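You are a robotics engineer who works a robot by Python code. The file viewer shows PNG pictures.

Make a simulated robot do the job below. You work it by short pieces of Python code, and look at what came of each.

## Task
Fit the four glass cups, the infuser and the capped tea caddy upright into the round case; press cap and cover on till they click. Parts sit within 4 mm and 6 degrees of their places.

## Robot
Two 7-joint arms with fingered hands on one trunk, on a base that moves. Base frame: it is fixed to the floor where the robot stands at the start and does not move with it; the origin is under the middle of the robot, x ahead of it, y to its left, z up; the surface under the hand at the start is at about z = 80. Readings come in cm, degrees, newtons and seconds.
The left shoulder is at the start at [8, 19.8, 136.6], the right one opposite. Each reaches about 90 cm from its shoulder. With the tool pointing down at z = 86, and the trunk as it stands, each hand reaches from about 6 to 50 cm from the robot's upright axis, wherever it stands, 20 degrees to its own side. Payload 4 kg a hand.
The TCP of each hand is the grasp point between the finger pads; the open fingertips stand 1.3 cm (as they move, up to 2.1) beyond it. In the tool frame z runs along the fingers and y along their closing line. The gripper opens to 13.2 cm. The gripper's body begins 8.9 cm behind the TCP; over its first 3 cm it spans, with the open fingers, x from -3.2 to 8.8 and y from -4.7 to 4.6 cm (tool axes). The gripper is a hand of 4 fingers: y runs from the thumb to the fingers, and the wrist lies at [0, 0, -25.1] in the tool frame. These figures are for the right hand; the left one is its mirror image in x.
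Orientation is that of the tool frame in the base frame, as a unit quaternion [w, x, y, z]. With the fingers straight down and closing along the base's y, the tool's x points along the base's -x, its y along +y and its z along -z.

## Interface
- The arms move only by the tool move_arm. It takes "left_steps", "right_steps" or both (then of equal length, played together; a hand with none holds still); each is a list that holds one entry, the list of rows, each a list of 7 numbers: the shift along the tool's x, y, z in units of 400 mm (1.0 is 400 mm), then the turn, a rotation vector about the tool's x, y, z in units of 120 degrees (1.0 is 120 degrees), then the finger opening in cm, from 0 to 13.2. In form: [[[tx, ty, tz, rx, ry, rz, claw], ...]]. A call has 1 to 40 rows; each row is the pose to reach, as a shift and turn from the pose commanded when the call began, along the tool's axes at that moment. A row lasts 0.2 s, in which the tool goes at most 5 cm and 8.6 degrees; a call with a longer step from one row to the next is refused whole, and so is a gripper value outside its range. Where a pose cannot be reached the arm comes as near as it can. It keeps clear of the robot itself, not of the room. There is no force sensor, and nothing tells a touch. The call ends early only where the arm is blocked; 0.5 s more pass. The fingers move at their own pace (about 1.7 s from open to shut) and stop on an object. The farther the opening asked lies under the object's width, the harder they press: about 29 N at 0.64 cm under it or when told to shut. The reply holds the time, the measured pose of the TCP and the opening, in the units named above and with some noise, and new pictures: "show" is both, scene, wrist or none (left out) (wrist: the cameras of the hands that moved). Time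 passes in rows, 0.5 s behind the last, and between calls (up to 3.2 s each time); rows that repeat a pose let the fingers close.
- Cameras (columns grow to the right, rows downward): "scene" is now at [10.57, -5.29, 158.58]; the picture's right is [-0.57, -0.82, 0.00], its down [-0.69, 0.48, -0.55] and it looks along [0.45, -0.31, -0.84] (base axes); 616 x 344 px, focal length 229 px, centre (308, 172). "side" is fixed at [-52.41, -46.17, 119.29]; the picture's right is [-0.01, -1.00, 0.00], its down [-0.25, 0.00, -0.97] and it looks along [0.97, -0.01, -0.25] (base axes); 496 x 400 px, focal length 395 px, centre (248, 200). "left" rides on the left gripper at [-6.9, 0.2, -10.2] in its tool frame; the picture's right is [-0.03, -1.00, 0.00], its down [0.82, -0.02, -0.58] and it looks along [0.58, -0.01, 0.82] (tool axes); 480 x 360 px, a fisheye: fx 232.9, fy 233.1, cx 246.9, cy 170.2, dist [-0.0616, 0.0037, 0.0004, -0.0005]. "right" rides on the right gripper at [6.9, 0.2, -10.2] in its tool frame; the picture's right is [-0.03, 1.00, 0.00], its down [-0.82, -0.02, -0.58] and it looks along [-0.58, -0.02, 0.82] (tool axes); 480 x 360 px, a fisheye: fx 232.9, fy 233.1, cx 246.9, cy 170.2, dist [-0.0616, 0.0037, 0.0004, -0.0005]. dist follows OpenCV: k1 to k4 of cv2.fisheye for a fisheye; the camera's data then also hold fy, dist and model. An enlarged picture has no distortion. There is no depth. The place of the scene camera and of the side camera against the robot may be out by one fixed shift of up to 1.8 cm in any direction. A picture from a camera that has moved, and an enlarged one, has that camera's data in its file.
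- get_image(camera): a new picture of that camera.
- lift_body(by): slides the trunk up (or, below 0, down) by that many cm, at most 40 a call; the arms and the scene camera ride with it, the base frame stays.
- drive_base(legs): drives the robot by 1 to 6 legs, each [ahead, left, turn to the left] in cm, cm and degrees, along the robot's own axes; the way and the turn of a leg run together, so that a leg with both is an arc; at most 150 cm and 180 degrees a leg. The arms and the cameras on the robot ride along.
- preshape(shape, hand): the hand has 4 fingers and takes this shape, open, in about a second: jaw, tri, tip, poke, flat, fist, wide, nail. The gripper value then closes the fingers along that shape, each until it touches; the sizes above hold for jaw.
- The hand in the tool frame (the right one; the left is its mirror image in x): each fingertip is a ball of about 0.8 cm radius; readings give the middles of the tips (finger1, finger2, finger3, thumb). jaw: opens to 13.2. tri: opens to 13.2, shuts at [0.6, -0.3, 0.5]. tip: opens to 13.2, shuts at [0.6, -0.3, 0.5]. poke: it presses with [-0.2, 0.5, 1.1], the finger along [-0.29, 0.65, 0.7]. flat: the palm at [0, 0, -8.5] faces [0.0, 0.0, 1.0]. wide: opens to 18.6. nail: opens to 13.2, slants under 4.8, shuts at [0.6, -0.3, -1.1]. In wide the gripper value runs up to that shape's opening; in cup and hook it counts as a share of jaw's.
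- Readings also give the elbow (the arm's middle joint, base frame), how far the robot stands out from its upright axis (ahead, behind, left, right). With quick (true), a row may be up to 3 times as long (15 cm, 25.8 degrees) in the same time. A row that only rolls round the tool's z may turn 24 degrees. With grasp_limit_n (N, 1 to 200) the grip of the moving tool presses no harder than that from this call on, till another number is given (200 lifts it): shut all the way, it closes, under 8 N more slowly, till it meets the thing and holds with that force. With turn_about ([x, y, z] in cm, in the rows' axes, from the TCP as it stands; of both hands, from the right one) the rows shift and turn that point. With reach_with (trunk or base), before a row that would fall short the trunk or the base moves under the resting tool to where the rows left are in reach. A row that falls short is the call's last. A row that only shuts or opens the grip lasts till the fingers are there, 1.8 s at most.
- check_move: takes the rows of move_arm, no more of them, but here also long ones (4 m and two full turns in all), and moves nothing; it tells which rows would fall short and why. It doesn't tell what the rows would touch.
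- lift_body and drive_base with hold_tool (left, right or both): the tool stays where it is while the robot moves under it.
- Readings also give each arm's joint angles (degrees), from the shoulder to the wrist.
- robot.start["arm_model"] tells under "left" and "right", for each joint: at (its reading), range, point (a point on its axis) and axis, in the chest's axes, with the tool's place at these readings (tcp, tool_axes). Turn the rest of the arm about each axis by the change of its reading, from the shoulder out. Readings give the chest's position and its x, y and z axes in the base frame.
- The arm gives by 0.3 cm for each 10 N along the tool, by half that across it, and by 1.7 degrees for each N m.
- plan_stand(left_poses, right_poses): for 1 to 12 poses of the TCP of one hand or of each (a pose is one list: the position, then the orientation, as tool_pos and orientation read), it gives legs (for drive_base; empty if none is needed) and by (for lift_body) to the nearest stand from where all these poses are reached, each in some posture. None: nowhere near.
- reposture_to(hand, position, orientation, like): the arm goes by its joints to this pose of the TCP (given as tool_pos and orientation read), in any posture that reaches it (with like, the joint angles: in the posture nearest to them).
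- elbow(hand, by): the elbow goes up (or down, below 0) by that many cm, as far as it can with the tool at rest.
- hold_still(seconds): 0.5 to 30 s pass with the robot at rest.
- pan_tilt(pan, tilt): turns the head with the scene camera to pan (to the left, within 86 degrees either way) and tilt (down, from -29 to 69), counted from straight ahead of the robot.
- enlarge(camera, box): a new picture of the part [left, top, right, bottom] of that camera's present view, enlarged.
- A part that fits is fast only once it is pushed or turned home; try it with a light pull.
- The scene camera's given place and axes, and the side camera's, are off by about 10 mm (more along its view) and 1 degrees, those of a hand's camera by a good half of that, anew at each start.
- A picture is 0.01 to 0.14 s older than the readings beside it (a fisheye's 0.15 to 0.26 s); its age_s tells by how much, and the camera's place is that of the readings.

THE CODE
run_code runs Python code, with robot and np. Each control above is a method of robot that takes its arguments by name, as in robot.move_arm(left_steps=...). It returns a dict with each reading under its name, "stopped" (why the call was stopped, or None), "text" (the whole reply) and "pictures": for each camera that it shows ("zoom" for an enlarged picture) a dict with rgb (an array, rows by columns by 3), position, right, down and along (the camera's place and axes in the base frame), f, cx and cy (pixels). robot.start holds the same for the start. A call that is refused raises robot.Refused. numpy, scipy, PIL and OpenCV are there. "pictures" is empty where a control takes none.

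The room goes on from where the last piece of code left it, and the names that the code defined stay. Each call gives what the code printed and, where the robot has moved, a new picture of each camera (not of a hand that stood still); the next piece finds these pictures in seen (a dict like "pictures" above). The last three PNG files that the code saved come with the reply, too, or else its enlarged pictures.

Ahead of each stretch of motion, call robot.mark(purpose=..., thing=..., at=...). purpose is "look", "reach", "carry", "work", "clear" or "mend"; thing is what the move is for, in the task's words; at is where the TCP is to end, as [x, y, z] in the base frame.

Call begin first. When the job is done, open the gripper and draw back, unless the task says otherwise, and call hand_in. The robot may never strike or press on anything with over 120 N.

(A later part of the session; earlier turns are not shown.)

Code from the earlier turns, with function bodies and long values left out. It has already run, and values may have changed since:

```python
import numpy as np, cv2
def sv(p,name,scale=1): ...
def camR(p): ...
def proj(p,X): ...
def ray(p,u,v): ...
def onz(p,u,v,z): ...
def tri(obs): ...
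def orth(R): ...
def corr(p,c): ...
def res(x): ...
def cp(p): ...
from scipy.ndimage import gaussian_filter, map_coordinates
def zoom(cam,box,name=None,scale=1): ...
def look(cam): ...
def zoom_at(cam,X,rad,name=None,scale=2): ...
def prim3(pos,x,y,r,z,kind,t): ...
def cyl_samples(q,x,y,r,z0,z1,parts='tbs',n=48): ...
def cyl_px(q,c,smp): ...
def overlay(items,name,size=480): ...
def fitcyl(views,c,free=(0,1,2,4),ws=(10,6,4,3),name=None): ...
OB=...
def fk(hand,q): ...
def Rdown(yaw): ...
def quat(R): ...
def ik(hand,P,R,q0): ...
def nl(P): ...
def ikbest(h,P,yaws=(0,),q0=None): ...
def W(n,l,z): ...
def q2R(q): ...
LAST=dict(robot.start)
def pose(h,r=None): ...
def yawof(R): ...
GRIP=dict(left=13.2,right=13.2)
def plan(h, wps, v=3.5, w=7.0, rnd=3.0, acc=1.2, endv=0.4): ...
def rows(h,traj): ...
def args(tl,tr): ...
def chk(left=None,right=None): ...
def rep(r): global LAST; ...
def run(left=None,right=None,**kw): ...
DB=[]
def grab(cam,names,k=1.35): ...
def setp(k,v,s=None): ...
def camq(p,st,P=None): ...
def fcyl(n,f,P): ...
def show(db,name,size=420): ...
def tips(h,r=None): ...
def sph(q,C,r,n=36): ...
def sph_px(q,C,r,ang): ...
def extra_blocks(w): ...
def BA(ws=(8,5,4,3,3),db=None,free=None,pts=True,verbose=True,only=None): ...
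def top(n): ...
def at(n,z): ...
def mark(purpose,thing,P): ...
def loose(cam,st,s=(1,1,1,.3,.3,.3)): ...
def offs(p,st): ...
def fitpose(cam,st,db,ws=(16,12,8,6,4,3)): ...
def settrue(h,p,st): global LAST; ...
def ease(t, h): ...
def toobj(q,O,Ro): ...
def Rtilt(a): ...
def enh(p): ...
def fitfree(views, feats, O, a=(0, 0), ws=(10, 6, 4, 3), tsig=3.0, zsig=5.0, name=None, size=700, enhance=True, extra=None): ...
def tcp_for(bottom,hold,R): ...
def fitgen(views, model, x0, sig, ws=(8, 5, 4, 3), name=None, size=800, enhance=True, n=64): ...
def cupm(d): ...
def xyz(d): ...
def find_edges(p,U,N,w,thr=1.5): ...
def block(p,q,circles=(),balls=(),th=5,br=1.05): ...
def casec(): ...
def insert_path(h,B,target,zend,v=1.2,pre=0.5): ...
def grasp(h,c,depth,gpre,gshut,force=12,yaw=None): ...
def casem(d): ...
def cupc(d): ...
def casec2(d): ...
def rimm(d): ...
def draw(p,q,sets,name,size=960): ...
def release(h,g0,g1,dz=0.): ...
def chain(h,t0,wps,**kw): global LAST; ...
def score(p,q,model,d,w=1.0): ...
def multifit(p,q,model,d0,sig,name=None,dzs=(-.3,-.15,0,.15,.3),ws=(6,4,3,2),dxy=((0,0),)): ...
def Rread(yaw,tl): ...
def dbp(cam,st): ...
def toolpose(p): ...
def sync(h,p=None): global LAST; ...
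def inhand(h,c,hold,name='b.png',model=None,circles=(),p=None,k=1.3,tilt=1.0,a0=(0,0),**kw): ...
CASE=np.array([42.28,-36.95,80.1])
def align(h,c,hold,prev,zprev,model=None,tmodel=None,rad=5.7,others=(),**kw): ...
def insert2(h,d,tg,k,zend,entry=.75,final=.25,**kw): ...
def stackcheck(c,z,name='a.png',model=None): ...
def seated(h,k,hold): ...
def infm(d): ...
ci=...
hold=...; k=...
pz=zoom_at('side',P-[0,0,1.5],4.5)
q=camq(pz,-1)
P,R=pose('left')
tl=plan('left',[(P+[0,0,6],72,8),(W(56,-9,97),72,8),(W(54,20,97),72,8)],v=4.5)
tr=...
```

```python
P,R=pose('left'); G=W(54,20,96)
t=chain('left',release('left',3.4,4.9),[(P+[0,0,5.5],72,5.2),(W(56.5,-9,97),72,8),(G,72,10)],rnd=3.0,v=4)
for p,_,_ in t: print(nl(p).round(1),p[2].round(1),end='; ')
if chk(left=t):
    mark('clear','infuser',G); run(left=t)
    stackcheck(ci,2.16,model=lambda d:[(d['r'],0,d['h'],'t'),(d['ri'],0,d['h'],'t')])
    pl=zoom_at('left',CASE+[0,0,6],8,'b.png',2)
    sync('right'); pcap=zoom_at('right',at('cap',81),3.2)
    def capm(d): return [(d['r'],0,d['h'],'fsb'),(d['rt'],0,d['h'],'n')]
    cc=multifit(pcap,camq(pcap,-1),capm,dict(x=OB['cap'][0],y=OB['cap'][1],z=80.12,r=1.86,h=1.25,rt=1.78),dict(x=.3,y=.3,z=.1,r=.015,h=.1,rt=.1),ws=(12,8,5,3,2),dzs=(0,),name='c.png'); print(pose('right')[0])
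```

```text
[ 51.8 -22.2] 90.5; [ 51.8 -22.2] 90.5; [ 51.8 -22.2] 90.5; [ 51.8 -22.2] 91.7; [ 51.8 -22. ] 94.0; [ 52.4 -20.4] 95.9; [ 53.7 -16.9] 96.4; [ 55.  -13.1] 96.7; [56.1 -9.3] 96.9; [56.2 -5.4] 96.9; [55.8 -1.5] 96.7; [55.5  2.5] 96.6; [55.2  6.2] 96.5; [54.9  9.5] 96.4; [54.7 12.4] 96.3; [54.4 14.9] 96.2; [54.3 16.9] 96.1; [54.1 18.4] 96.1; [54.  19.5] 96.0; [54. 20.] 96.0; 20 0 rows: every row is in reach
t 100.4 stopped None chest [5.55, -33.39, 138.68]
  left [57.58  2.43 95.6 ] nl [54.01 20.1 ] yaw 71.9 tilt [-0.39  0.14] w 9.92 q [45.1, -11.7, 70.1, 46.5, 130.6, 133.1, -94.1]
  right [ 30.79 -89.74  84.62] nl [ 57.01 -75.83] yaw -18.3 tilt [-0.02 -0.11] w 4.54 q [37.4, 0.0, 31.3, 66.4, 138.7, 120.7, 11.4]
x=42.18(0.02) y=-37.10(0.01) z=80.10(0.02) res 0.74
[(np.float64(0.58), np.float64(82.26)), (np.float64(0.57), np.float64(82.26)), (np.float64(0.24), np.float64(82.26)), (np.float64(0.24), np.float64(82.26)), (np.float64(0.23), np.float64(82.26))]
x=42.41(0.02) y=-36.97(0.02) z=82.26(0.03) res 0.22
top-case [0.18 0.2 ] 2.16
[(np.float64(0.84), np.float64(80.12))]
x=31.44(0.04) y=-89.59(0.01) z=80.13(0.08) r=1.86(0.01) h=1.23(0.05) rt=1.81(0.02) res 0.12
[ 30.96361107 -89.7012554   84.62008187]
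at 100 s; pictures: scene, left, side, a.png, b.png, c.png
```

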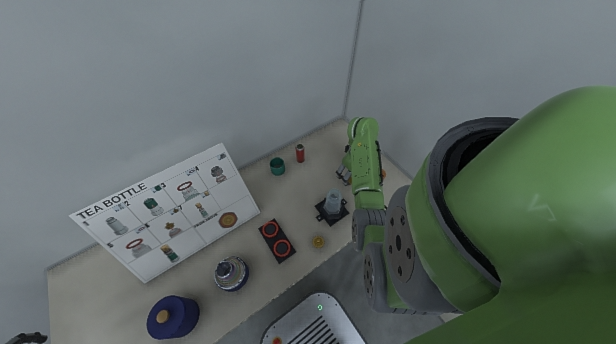

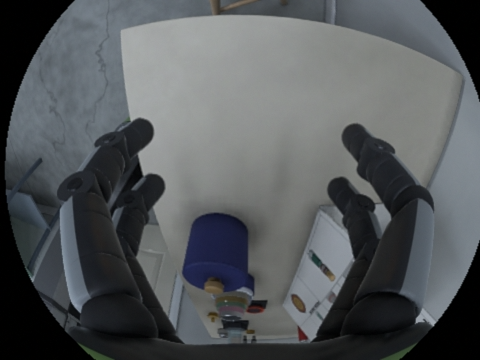

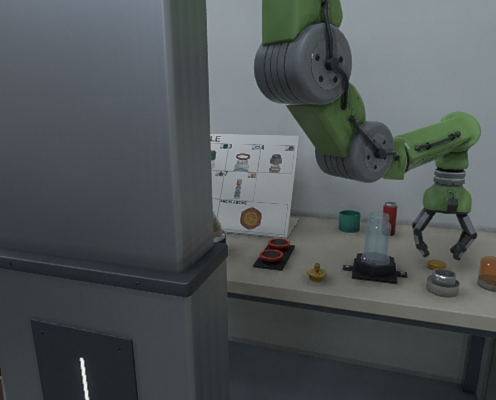

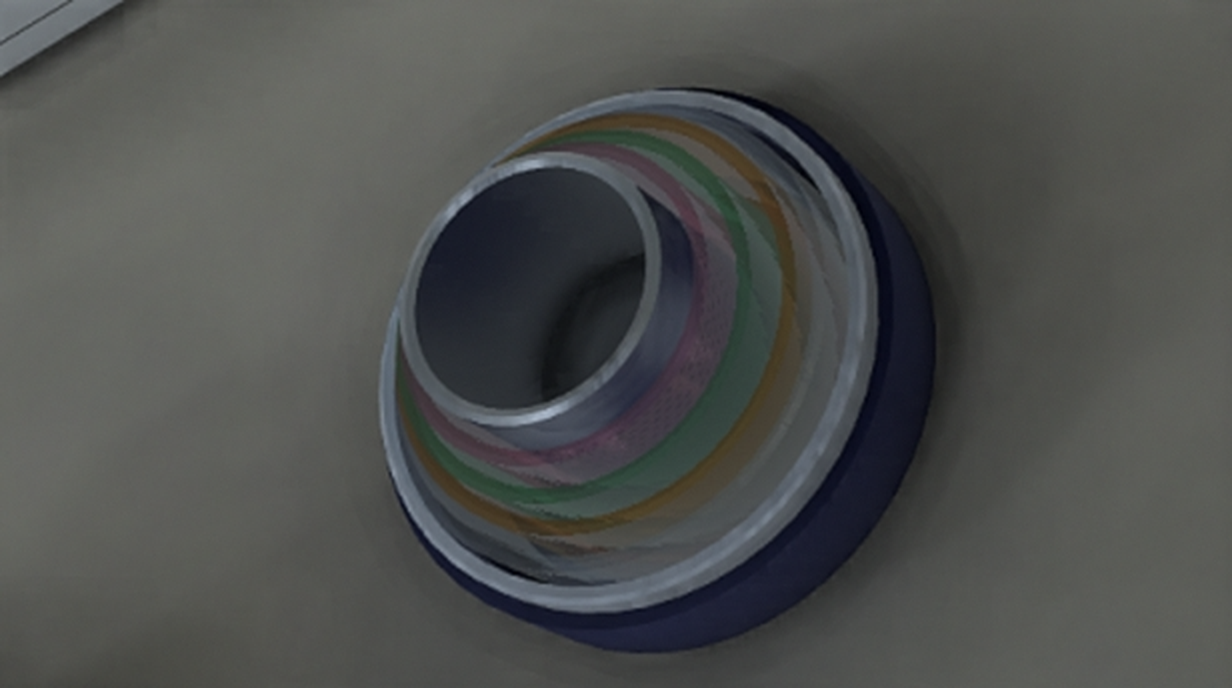

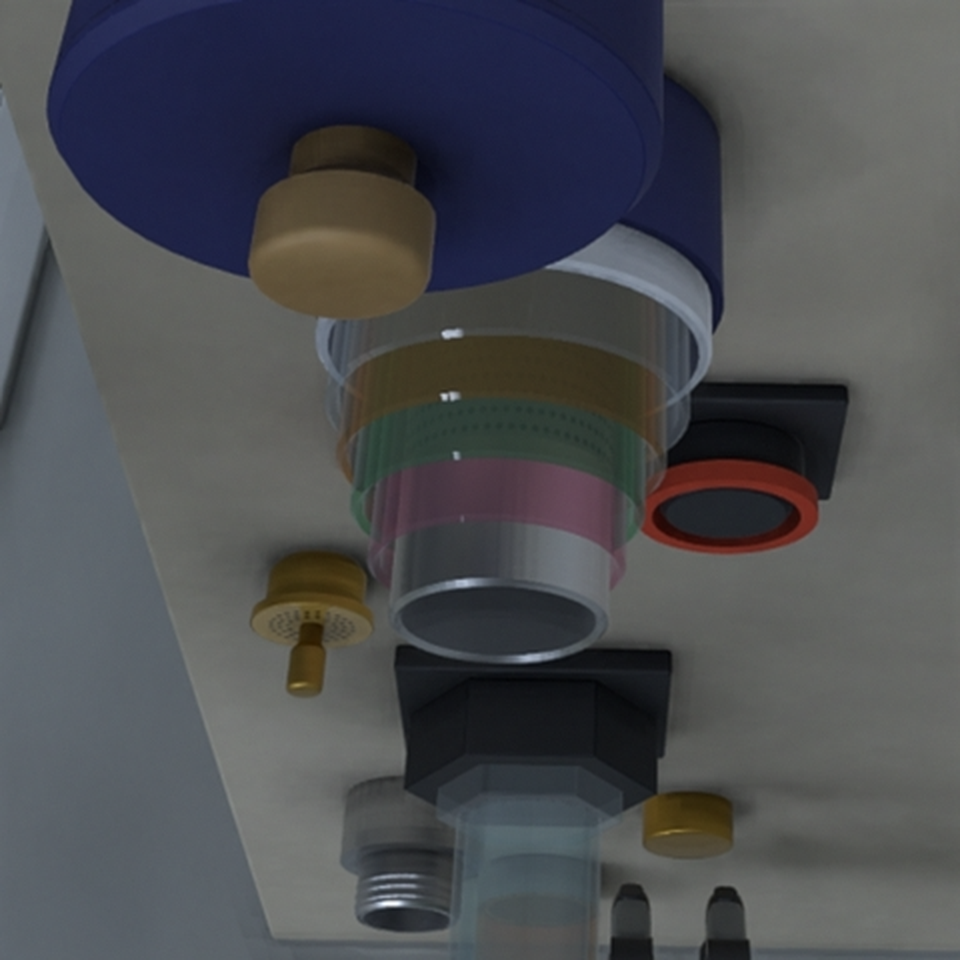

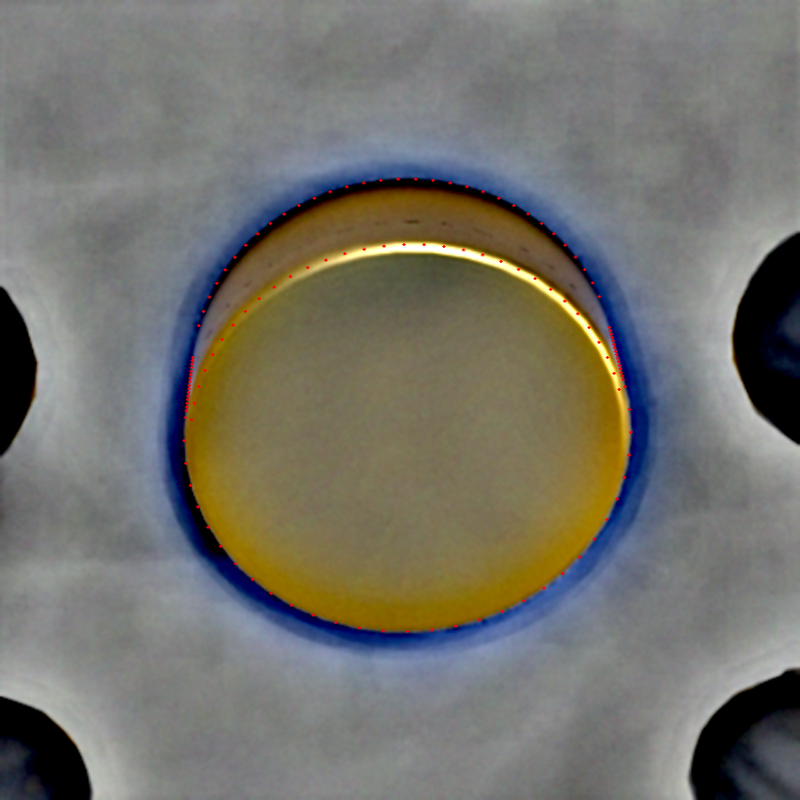

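```python
G=np.array([cc['x'],cc['y'],cc['z']+1.5])
t=plan('right',[(G+[0,0,1.2],-18,3.8),(G,-18,3.3)],v=1.2,rnd=.8,endv=.3); t+=[(G,t[-1][1],1.2)]
print([(x[0].round(2),round(x[2],1)) for x in t])
mark('reach','caddy cap',G); run(right=t,grasp_limit_n=12); print(LAST['right_fingertips'])
d,hold,pch=inhand('right',cc,[0,0,1.5],model=capm,dzs=(-.15,0,.15),dxy=((0,0),(.12,0),(-.12,0),(0,.12),(0,-.12)),name='c.png',k=1.7)
sv(pch,'a.png',2); pz=zoom_at('side',G,4.5,'b.png',2)
```

```text
[(array([ 31.26, -89.63,  83.49]), 4.1), (array([ 31.43, -89.6 ,  82.34]), 3.6), (array([ 31.44, -89.59,  81.63]), 3.3), (array([ 31.44, -89.59,  81.63]), 1.2)]
t 102.6 stopped None chest [5.56, -33.39, 138.68]
  left [57.49  2.49 95.57] nl [53.91 20.13] yaw 71.9 tilt [-0.45  0.24] w 9.92 q [45.2, -11.7, 70.1, 46.6, 130.7, 133.0, -94.1]
  right [ 31.25 -89.55  81.67] nl [ 57.39 -75.51] yaw -18.3 tilt [-0.02 -0.11] w 1.94 q [36.8, 2.3, 26.6, 64.0, 142.6, 113.6, 15.8]
[[1.77, 1.48, 0.3], [-1.87, 1.57, 0.41], [-1.74, -1.51, 0.42], [1.89, -1.55, 0.44]]
[(np.float64(0.23), np.float64(80.14)), (np.float64(0.23), np.float64(80.1)), (np.float64(0.23), np.float64(80.12)), (np.float64(0.23), np.float64(80.12)), (np.float64(0.23), np.float64(80.14)), (np.float64(0.23), np.float64(80.13))]
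x=31.13(0.05) y=-89.68(0.03) z=80.14(0.09) ax=0.18(0.87) ay=-0.09(0.96) res 0.21
hold [ 0.09 -0.01  1.35] tilt nl [ 0.19 -0.03] depth 0.38
at 103 s; pictures: scene, right, side, c.png, a.png, b.png
```

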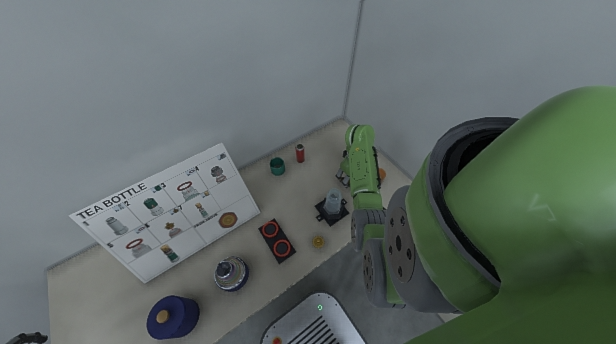

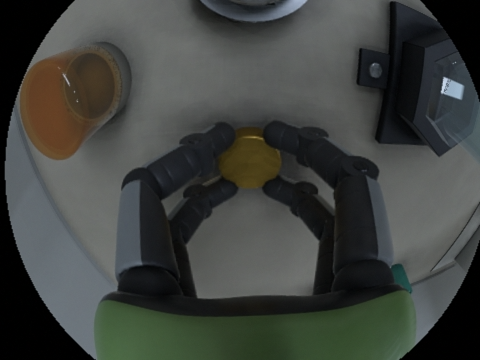

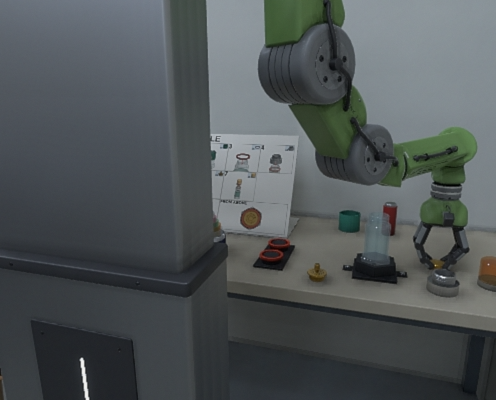

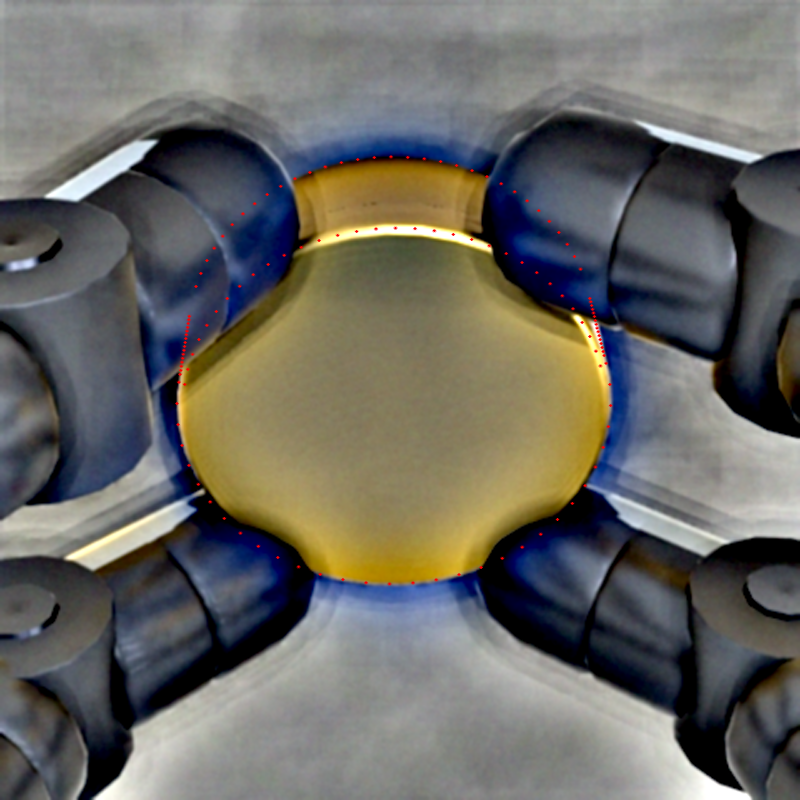

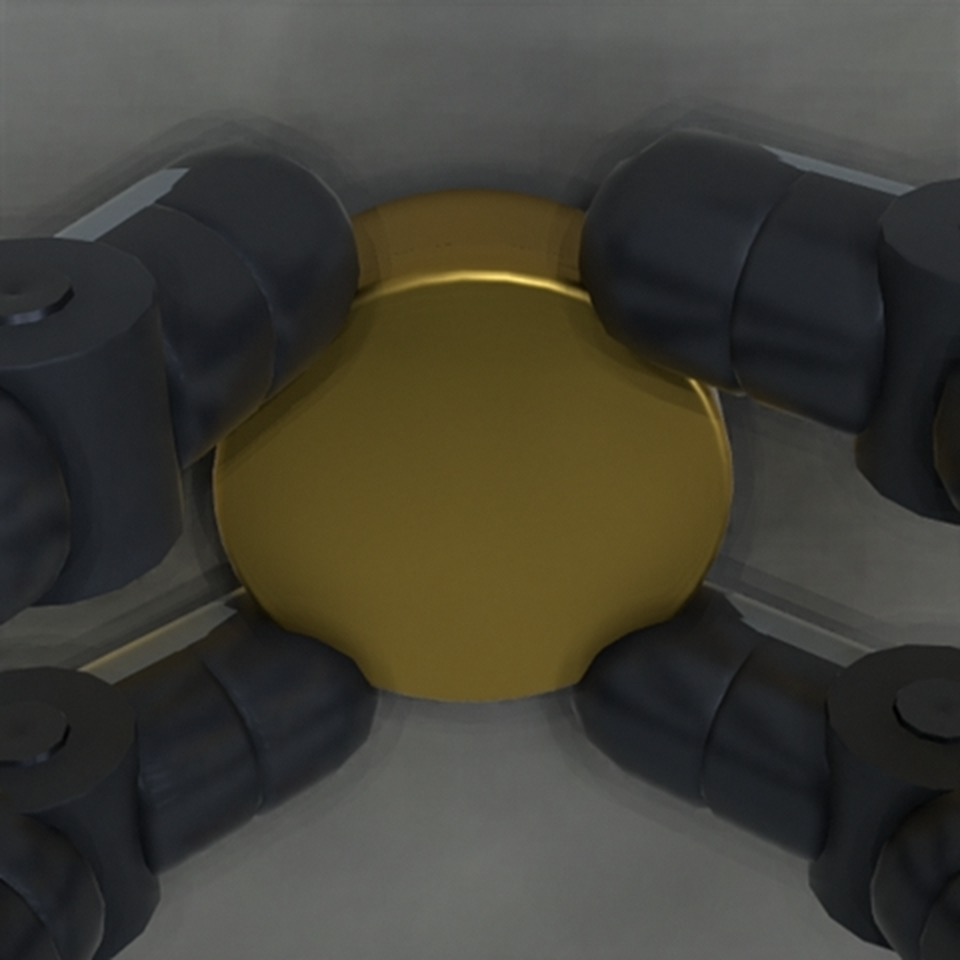

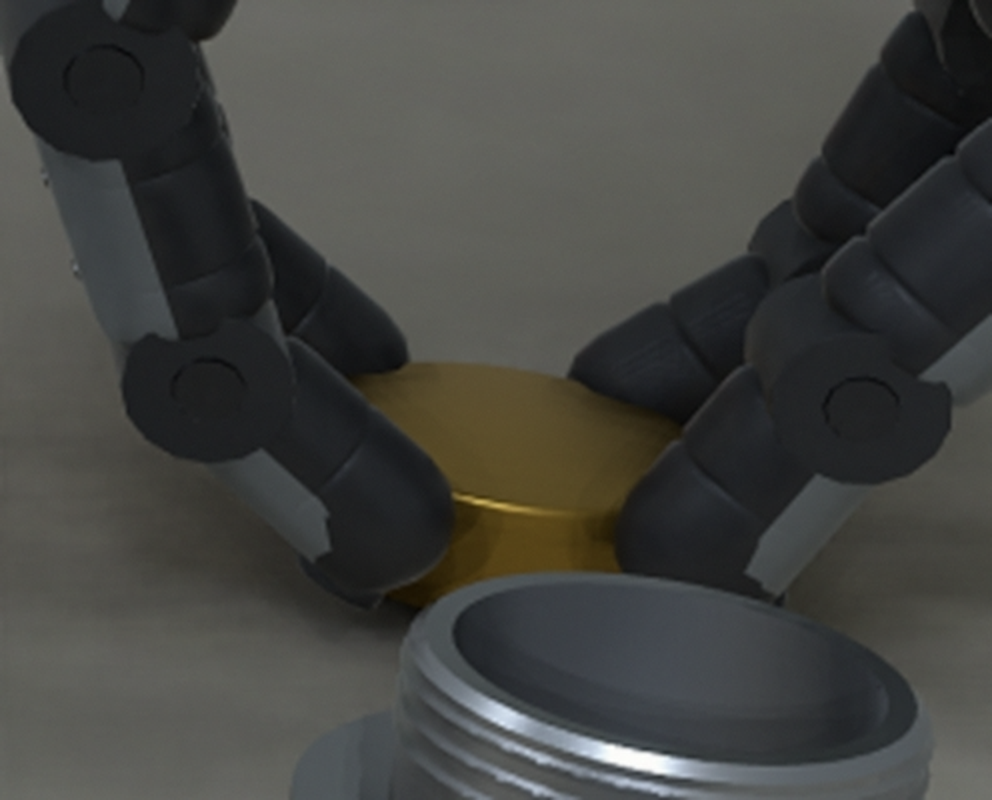

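```python
pcs=zoom_at('scene',at('caddy',85),6); pcd=zoom_at('side',at('caddy',86),5)
def cadm(d): return [(d['r'],0,d['h'],'s'),(d['rb'],0,d['h'],'b'),(d['rn'],d['h'],d['hn'],'s'),(d['rn'],d['h'],d['h'],'n'),(d['rt'],0,d['hn'],'f')]
vr=[x[0] for x in DB if x[1]=='caddy' and x[0]['cam']=='right' and x[2]==2][0]
cd=fitgen([(pcs,camq(pcs,2)),(pcd,camq(pcd,0)),(vr,camq(vr,2))],cadm,dict(x=53.72,y=-86.61,z=80.1,r=1.83,rb=1.78,h=8.45,rn=1.55,hn=9.2,rt=1.42),dict(x=.2,y=.2,r=.05,rb=.1,h=.2,rn=.1,hn=.2,rt=.1),ws=(8,6,4,3),name='c.png',size=600,enhance=False)
P,R=pose('right'); Gc=tcp_for([cd['x'],cd['y'],80.1+9.25+1.2],hold,Rdown(-18))
t=ease(plan('right',[(P+[0,0,7],-18,None),(Gc+[-4,-1,2.5],-18,None),(Gc+[0,0,2],-18,None),(Gc,-18,None)],rnd=2.5,v=3.5),'right')
for p,_,_ in t: print(nl(p).round(1),p[2].round(1),end='; ')
if chk(right=t):
    mark('carry','caddy cap',Gc-[0,0,2]); run(right=t); print(LAST['right_fingertips'])
    P,R=sync('right'); p17=zoom_at('right',P-[0,0,3.3],3.6,'a.png',2); p17s=zoom_at('side',P-[0,0,2.5],4,'b.png',2)
```

```text
x=53.69(0.02) y=-86.60(0.01) r=1.83(0.01) rb=1.81(0.02) h=8.25(0.02) rn=1.54(0.01) hn=9.05(0.02) rt=1.35(0.02) res 0.31
[ 57.4 -75.7] 82.7; [ 57.4 -75.7] 85.1; [ 58.  -75.4] 88.1; [ 60.5 -74.2] 89.6; [ 63.6 -72.9] 90.6; [ 66.6 -71.5] 91.7; [ 69.6 -70.1] 92.7; [ 72.3 -68.9] 93.7; [ 74.6 -67.8] 94.1; [ 76.3 -66.7] 94.0; [ 77.4 -66.1] 93.4; [ 77.9 -65.8] 92.7; [ 77.9 -65.8] 92.1; [ 77.9 -65.8] 91.9; [ 77.9 -65.8] 91.9; 0 15 rows: every row is in reach
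t 106.1 stopped None chest [5.58, -33.47, 138.62]
  left [57.5   2.51 95.56] nl [53.91 20.16] yaw 71.9 tilt [-0.45  0.24] w 9.92 q [45.3, -11.9, 70.2, 46.7, 130.7, 133.0, -94.2]
  right [ 53.89 -86.48  92.16] nl [ 77.98 -65.59] yaw -17.8 tilt [0.24 0.08] w 1.87 q [16.0, 37.3, 15.9, 42.4, 140.9, 117.2, 34.3]
[[1.77, 1.48, 0.3], [-1.78, 1.41, 0.37], [-1.74, -1.51, 0.42], [1.89, -1.55, 0.44]]
at 106 s; pictures: scene, right, side, c.png, a.png, b.png
```

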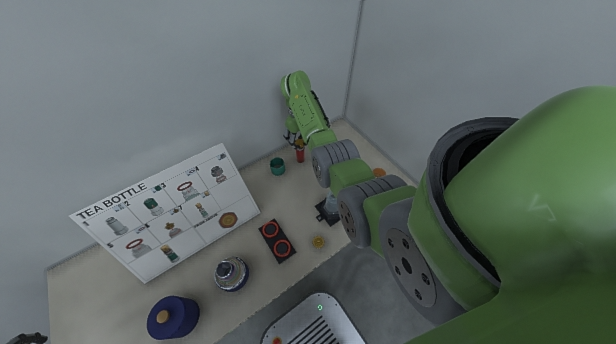

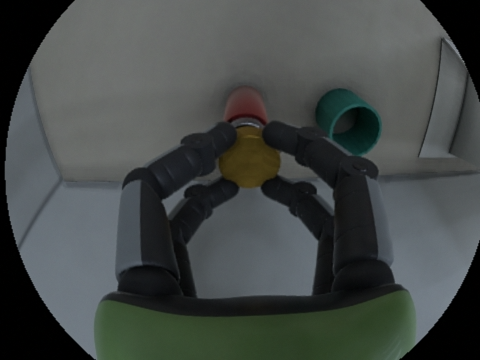

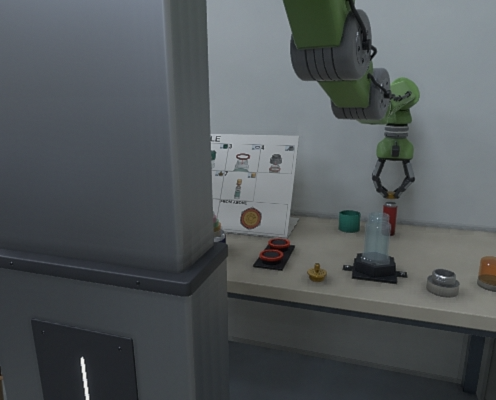

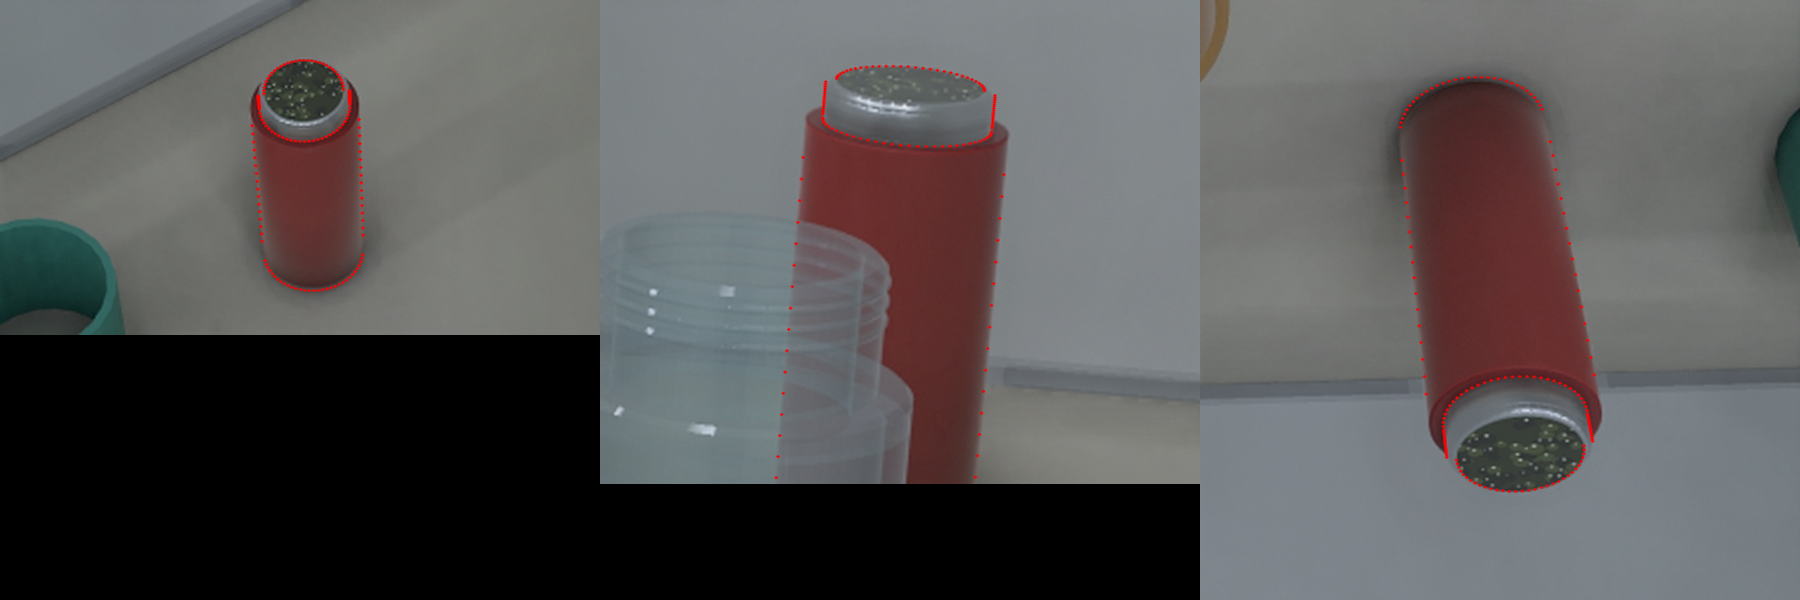

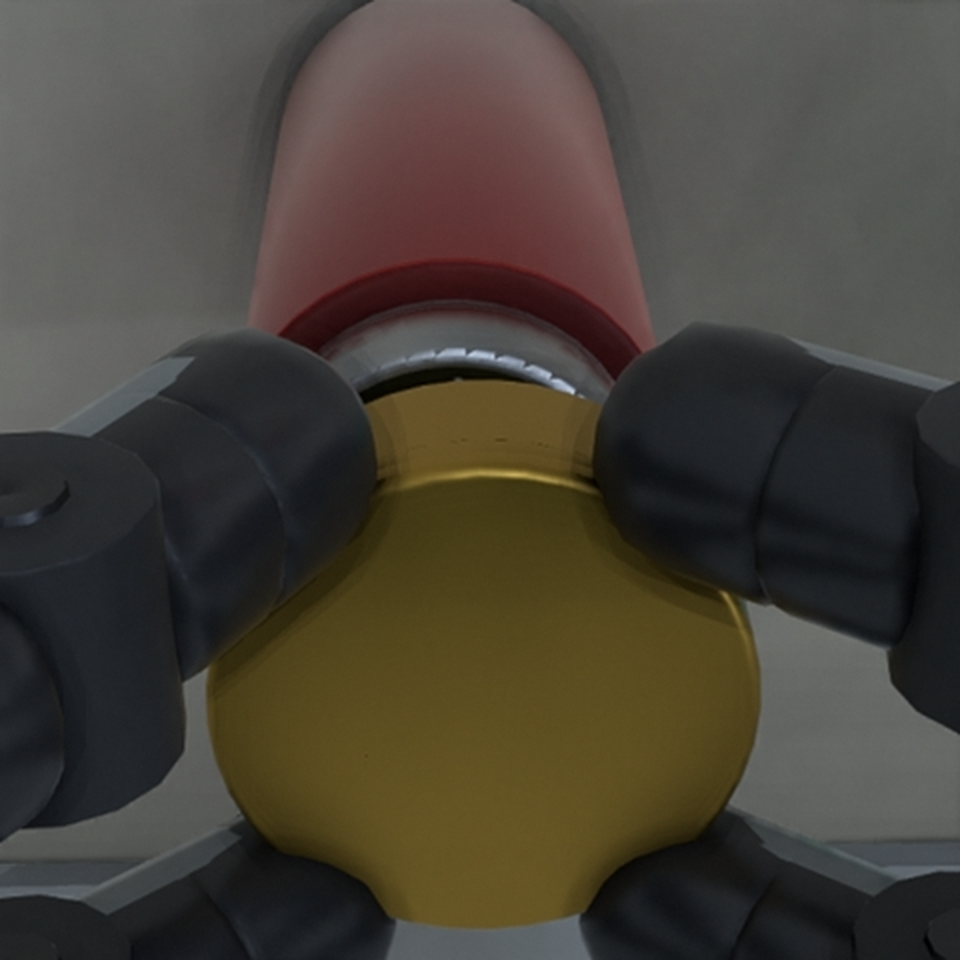

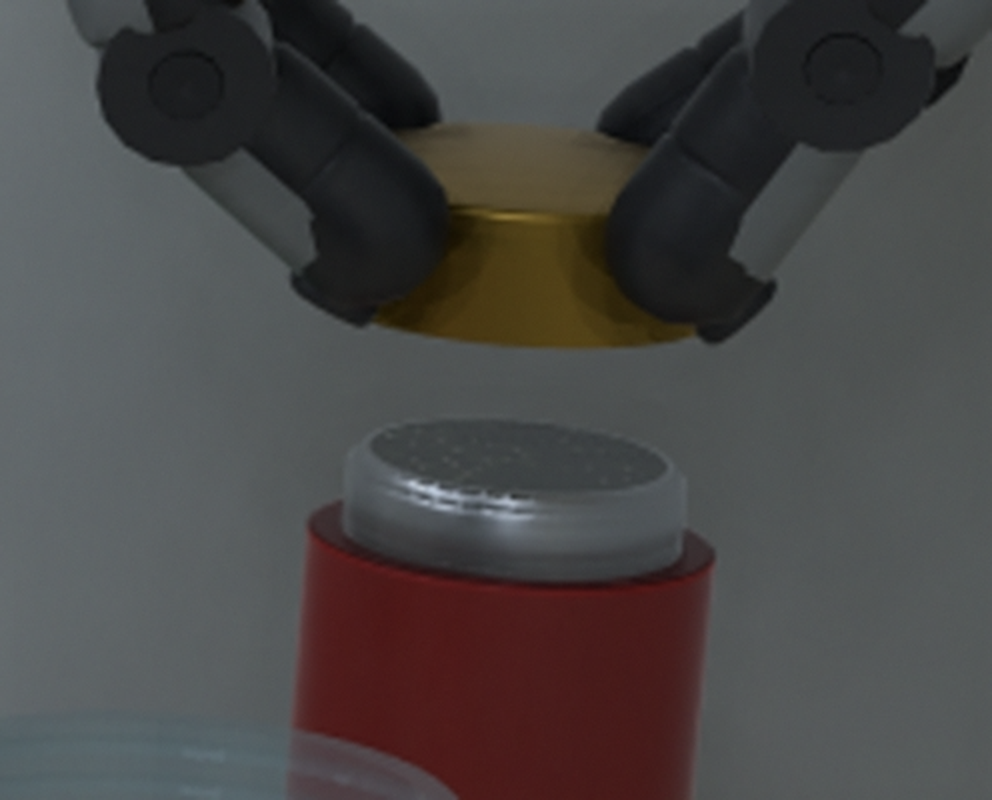

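```python
def fitmulti(views,objs,x0,sig,ws=(6,4,3,2),name=None,size=700,n=72):
    # views: (picture, camera, tag of its shift or None); objs: (prefix, {view: model}, {view: block mask})
    keys=list(x0); x=np.array([x0[k] for k in keys],float); xi=x.copy(); sg=np.array([sig.get(k,1e-4) for k in keys])
    def geo(vi,pre,x):
        d=dict(zip(keys,x)); p,q,tag=views[vi]; O=np.array([d[pre+'x'],d[pre+'y'],d[pre+'z']])
        if tag: O=O+[d[tag+'x'],d[tag+'y'],d[tag+'z']]
        return toobj(q,O,Rtilt([d.get(pre+'ax',0),d.get(pre+'ay',0)]))
    for w in ws:
        D=[]
        for pre,fs,bl in objs:
            for vi in fs:
                p=views[vi][0]; p['block']=bl.get(vi); o=geo(vi,pre,x); kk=max(1,p['f']/np.linalg.norm(o['position'])/40)
                for f in fs[vi]:
                    c=(0,0,*f[:3]); smp=cyl_samples(o,*c,f[3],n=n)
                    if not smp: continue
                    U,N=cyl_px(o,c,smp); E,ok=find_edges(p,U,N,w*kk,thr=1.0); D.append((vi,pre,c,smp,E,ok,kk))
        def fn(x):
            r=[]
            for vi,pre,c,smp,E,ok,kk in D:
                U,N=cyl_px(geo(vi,pre,x),c,smp); r.append(((U-E)*N).sum(1)[ok]/kk)
            return np.concatenate(r)
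        r0=fn(x); J=np.array([(fn(x+1e-3*e)-r0)/1e-3 for e in np.eye(len(x))]).T; dx=np.zeros(len(x)); sc=max(.8,w/3)
        for it in range(10):
            rr=r0+J@dx; wt=1/(1+(rr/sc)**2)/9; A=J.T@(J*wt[:,None])+np.diag(1/sg**2); dx=np.linalg.solve(A,-J.T@(r0*wt)-(x-xi)/sg**2)
        x=x+dx
    if name: overlay([(views[vi][0],[(cyl_px(geo(v,pre,x),c,smp)[0][ok],(0,255,255)) for v,pre,c,smp,E,ok,kk in D if v==vi]) for vi in range(len(views))],name,size)
    sd=np.sqrt(np.diag(np.linalg.inv(A))); print(' '.join('%s=%.2f(%.2f)'%(k,v,s) for k,v,s in zip(keys,x,sd) if k in sig),'res %.2f'%np.median(np.abs(rr)))
    return dict(zip(keys,x))
def colmask(p,fn,dil=5,er=0):
    im=gaussian_filter(np.asarray(p['rgb'],float),(1.5,1.5,0)); m=fn(im[...,0],im[...,1],im[...,2]).astype(np.uint8)
    m=cv2.morphologyEx(m,cv2.MORPH_OPEN,np.ones((7,7),np.uint8))
    return cv2.dilate(m,np.ones((dil,dil),np.uint8))
finger=lambda r,g,b:(r<52)&(b>=r-2)
gold=lambda r,g,b:(r>b*1.5)&(g>b*1.35)&(r>50)
def pos(d,pre): return np.array([d[pre+a] for a in 'xyz'])
def capfit(name='c.png',xc=None):
    P,R=sync('right'); ph=zoom_at('right',P-[0,0,3.3],4.3); ps_=zoom_at('side',P-[0,0,2.5],4)
    B=P+R@hold; xc=xyz(cd) if xc is None else xc
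    fm={0:colmask(ph,finger,9),1:colmask(ps_,finger,9)}
    gm={0:fm[0]|colmask(ph,gold,7),1:fm[1]|colmask(ps_,gold,7)}
    capf={0:capm(cc),1:[(cc['r'],0,cc['h'],'fb'),(cc['rt'],0,cc['h'],'n')]}
    cadf={0:[(1.83,0,8.22,'sn'),(1.54,0,8.25,'n'),(1.79,0,8.25,'b')],1:[(1.83,5,8.22,'sn'),(1.54,8.25,8.85,'s'),(1.54,0,8.25,'n'),(1.35,0,9.05,'f')]}
    x0=dict(cx=B[0],cy=B[1],cz=B[2],cax=0,cay=0,dx=xc[0],dy=xc[1],dz=xc[2],dax=0,day=0,sx=0,sy=0,sz=0)
    return fitmulti([(ph,camq(ph,-1),None),(ps_,camq(ps_,0),'s')],[('c',capf,fm),('d',cadf,gm)],x0,dict(cx=.3,cy=.3,cz=.3,cax=2,cay=2,dx=.3,dy=.3,dz=.1,sx=.12,sy=.12,sz=.12),ws=(8,6,4,3,2),name=name,size=800)
m=capfit(); P,R=pose('right'); print('cap-caddy',nl(pos(m,'c')-pos(m,'d')).round(3),round(m['cz']-m['dz'],2),'hold',(R.T@(pos(m,'c')-P)).round(2),'tilt',nl(np.array([m['cax'],m['cay']])).round(1))
```

```text
cx=53.80(0.04) cy=-86.46(0.02) cz=90.75(0.05) cax=-0.83(0.55) cay=0.21(0.95) dx=53.81(0.02) dy=-86.65(0.01) dz=80.10(0.05) sx=-0.02(0.11) sy=-0.00(0.04) sz=-0.04(0.05) res 0.37
cap-caddy [-0.073  0.173] 10.65 hold [ 0.08 -0.03  1.4 ] tilt [-0.9 -0.1]
at 106 s; pictures: c.png
```

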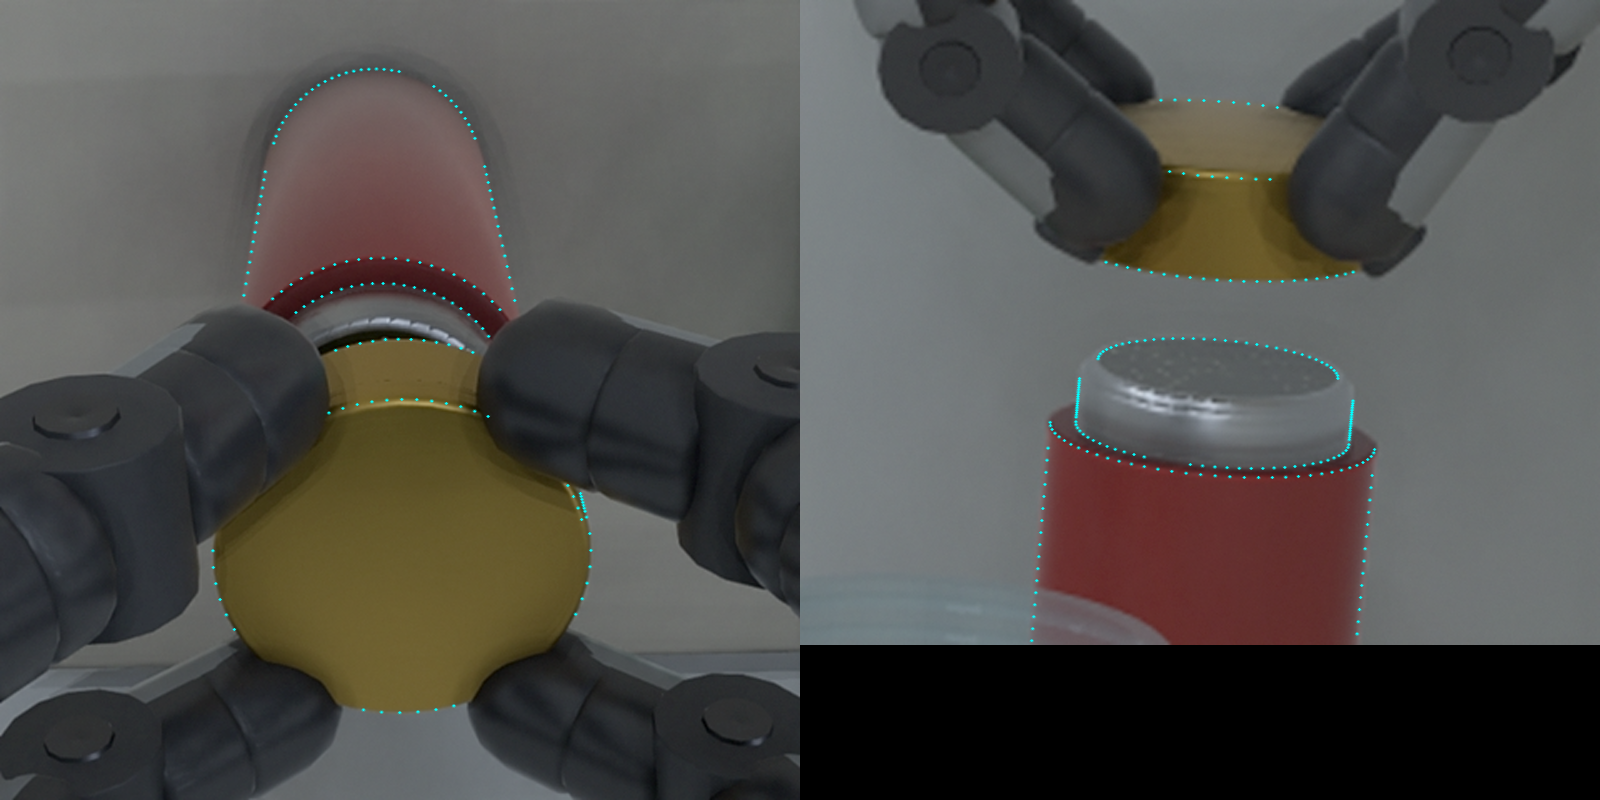

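```python
hold=R.T@(pos(m,'c')-P); dlt=pos(m,'d')-pos(m,'c'); dlt[2]=0
Gq=P+dlt-[0,0,10.65-9.27]
t=[(P+dlt*.7-[0,0,.5],R,1.2),(P+dlt-[0,0,1.05],R,1.2),(Gq+[0,0,.08],R,1.2),(Gq,R,1.2),(Gq,R,1.2)]
mark('carry','caddy cap',Gq); run(right=t)
m=capfit(xc=pos(m,'d')); P,R=pose('right'); print('cap-caddy',nl(pos(m,'c')-pos(m,'d')).round(3),round(m['cz']-m['dz'],2),'hold',(R.T@(pos(m,'c')-P)).round(2),'tilt',nl(np.array([m['cax'],m['cay']])).round(1))
```

```text
t 107.6 stopped None chest [5.58, -33.48, 138.62]
  left [57.5   2.5  95.56] nl [53.91 20.15] yaw 71.9 tilt [-0.45  0.24] w 9.92 q [45.3, -11.9, 70.2, 46.7, 130.7, 133.0, -94.2]
  right [ 53.8  -86.67  90.92] nl [ 77.95 -65.8 ] yaw -17.8 tilt [0.24 0.08] w 1.87 q [16.1, 39.0, 13.2, 40.9, 142.9, 113.4, 36.1]
cx=53.73(0.03) cy=-86.75(0.02) cz=89.35(0.05) cax=-0.79(0.54) cay=-0.01(0.93) dx=53.69(0.02) dy=-86.69(0.01) dz=80.11(0.05) sx=0.01(0.11) sy=0.07(0.04) sz=-0.01(0.05) res 0.37
cap-caddy [ 0.06  -0.052] 9.25 hold [ 0.07 -0.03  1.42] tilt [-0.7 -0.3]
at 108 s; pictures: scene, right, side, c.png
```

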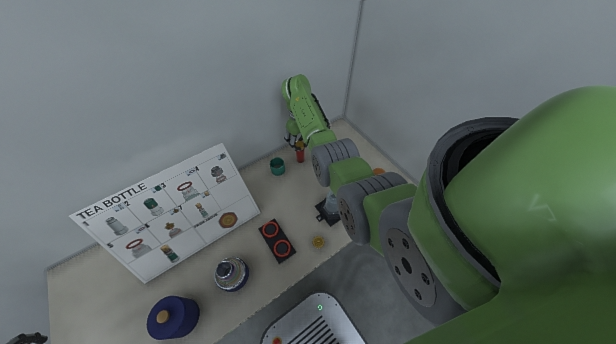

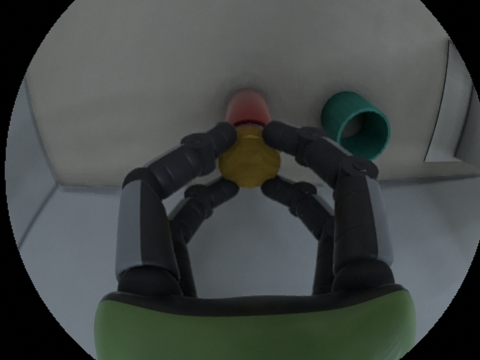

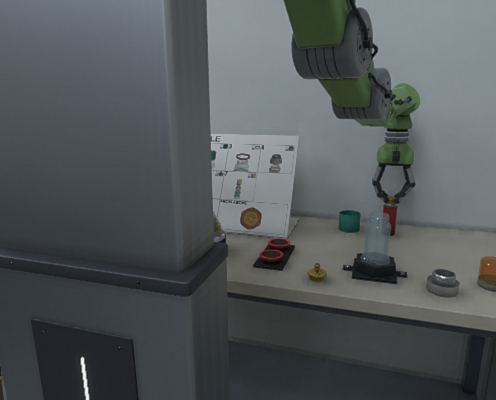

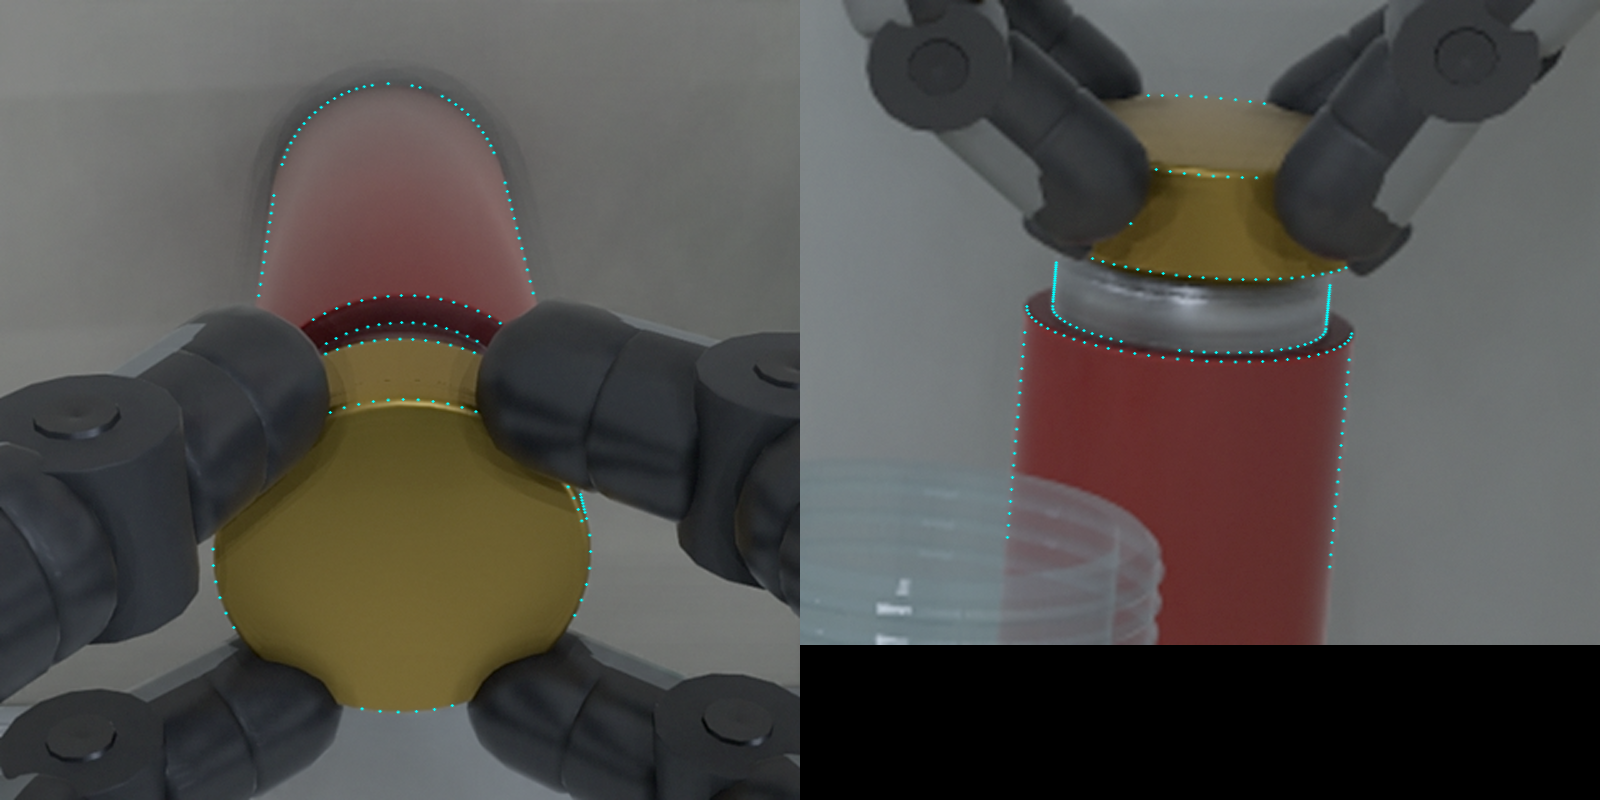

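```python
dlt=(pos(m,'d')-pos(m,'c'))*.85; dlt[2]=0
t=[(P+dlt-[0,0,z],R,1.2) for z in (.1,.35,.6,.85,1.05)]
mark('work','caddy cap',t[-1][0]); run(right=t); print(LAST['right_fingertips'])
P,R=sync('right'); print(P); ph=zoom_at('right',P-[0,0,3.3],4.3,'a.png',2); ps_=zoom_at('side',P-[0,0,2.5],4,'b.png',2)
```

```text
t 109.1 stopped None chest [5.53, -33.42, 138.63]
  left [57.48  2.54 95.56] nl [53.88 20.18] yaw 71.9 tilt [-0.41 -0.02] w 9.92 q [45.2, -11.9, 70.2, 46.7, 130.7, 133.0, -94.1]
  right [ 53.78 -86.56  89.98] nl [ 77.9 -65.7] yaw -17.8 tilt [0.36 0.06] w 1.87 q [16.1, 39.8, 11.6, 40.1, 144.1, 111.0, 37.4]
[[1.77, 1.48, 0.3], [-1.78, 1.41, 0.37], [-1.74, -1.51, 0.42], [1.82, -1.54, 0.39]]
[ 53.81970111 -86.59868285  89.81810421]
at 109 s; pictures: scene, right, side, a.png, b.png
```

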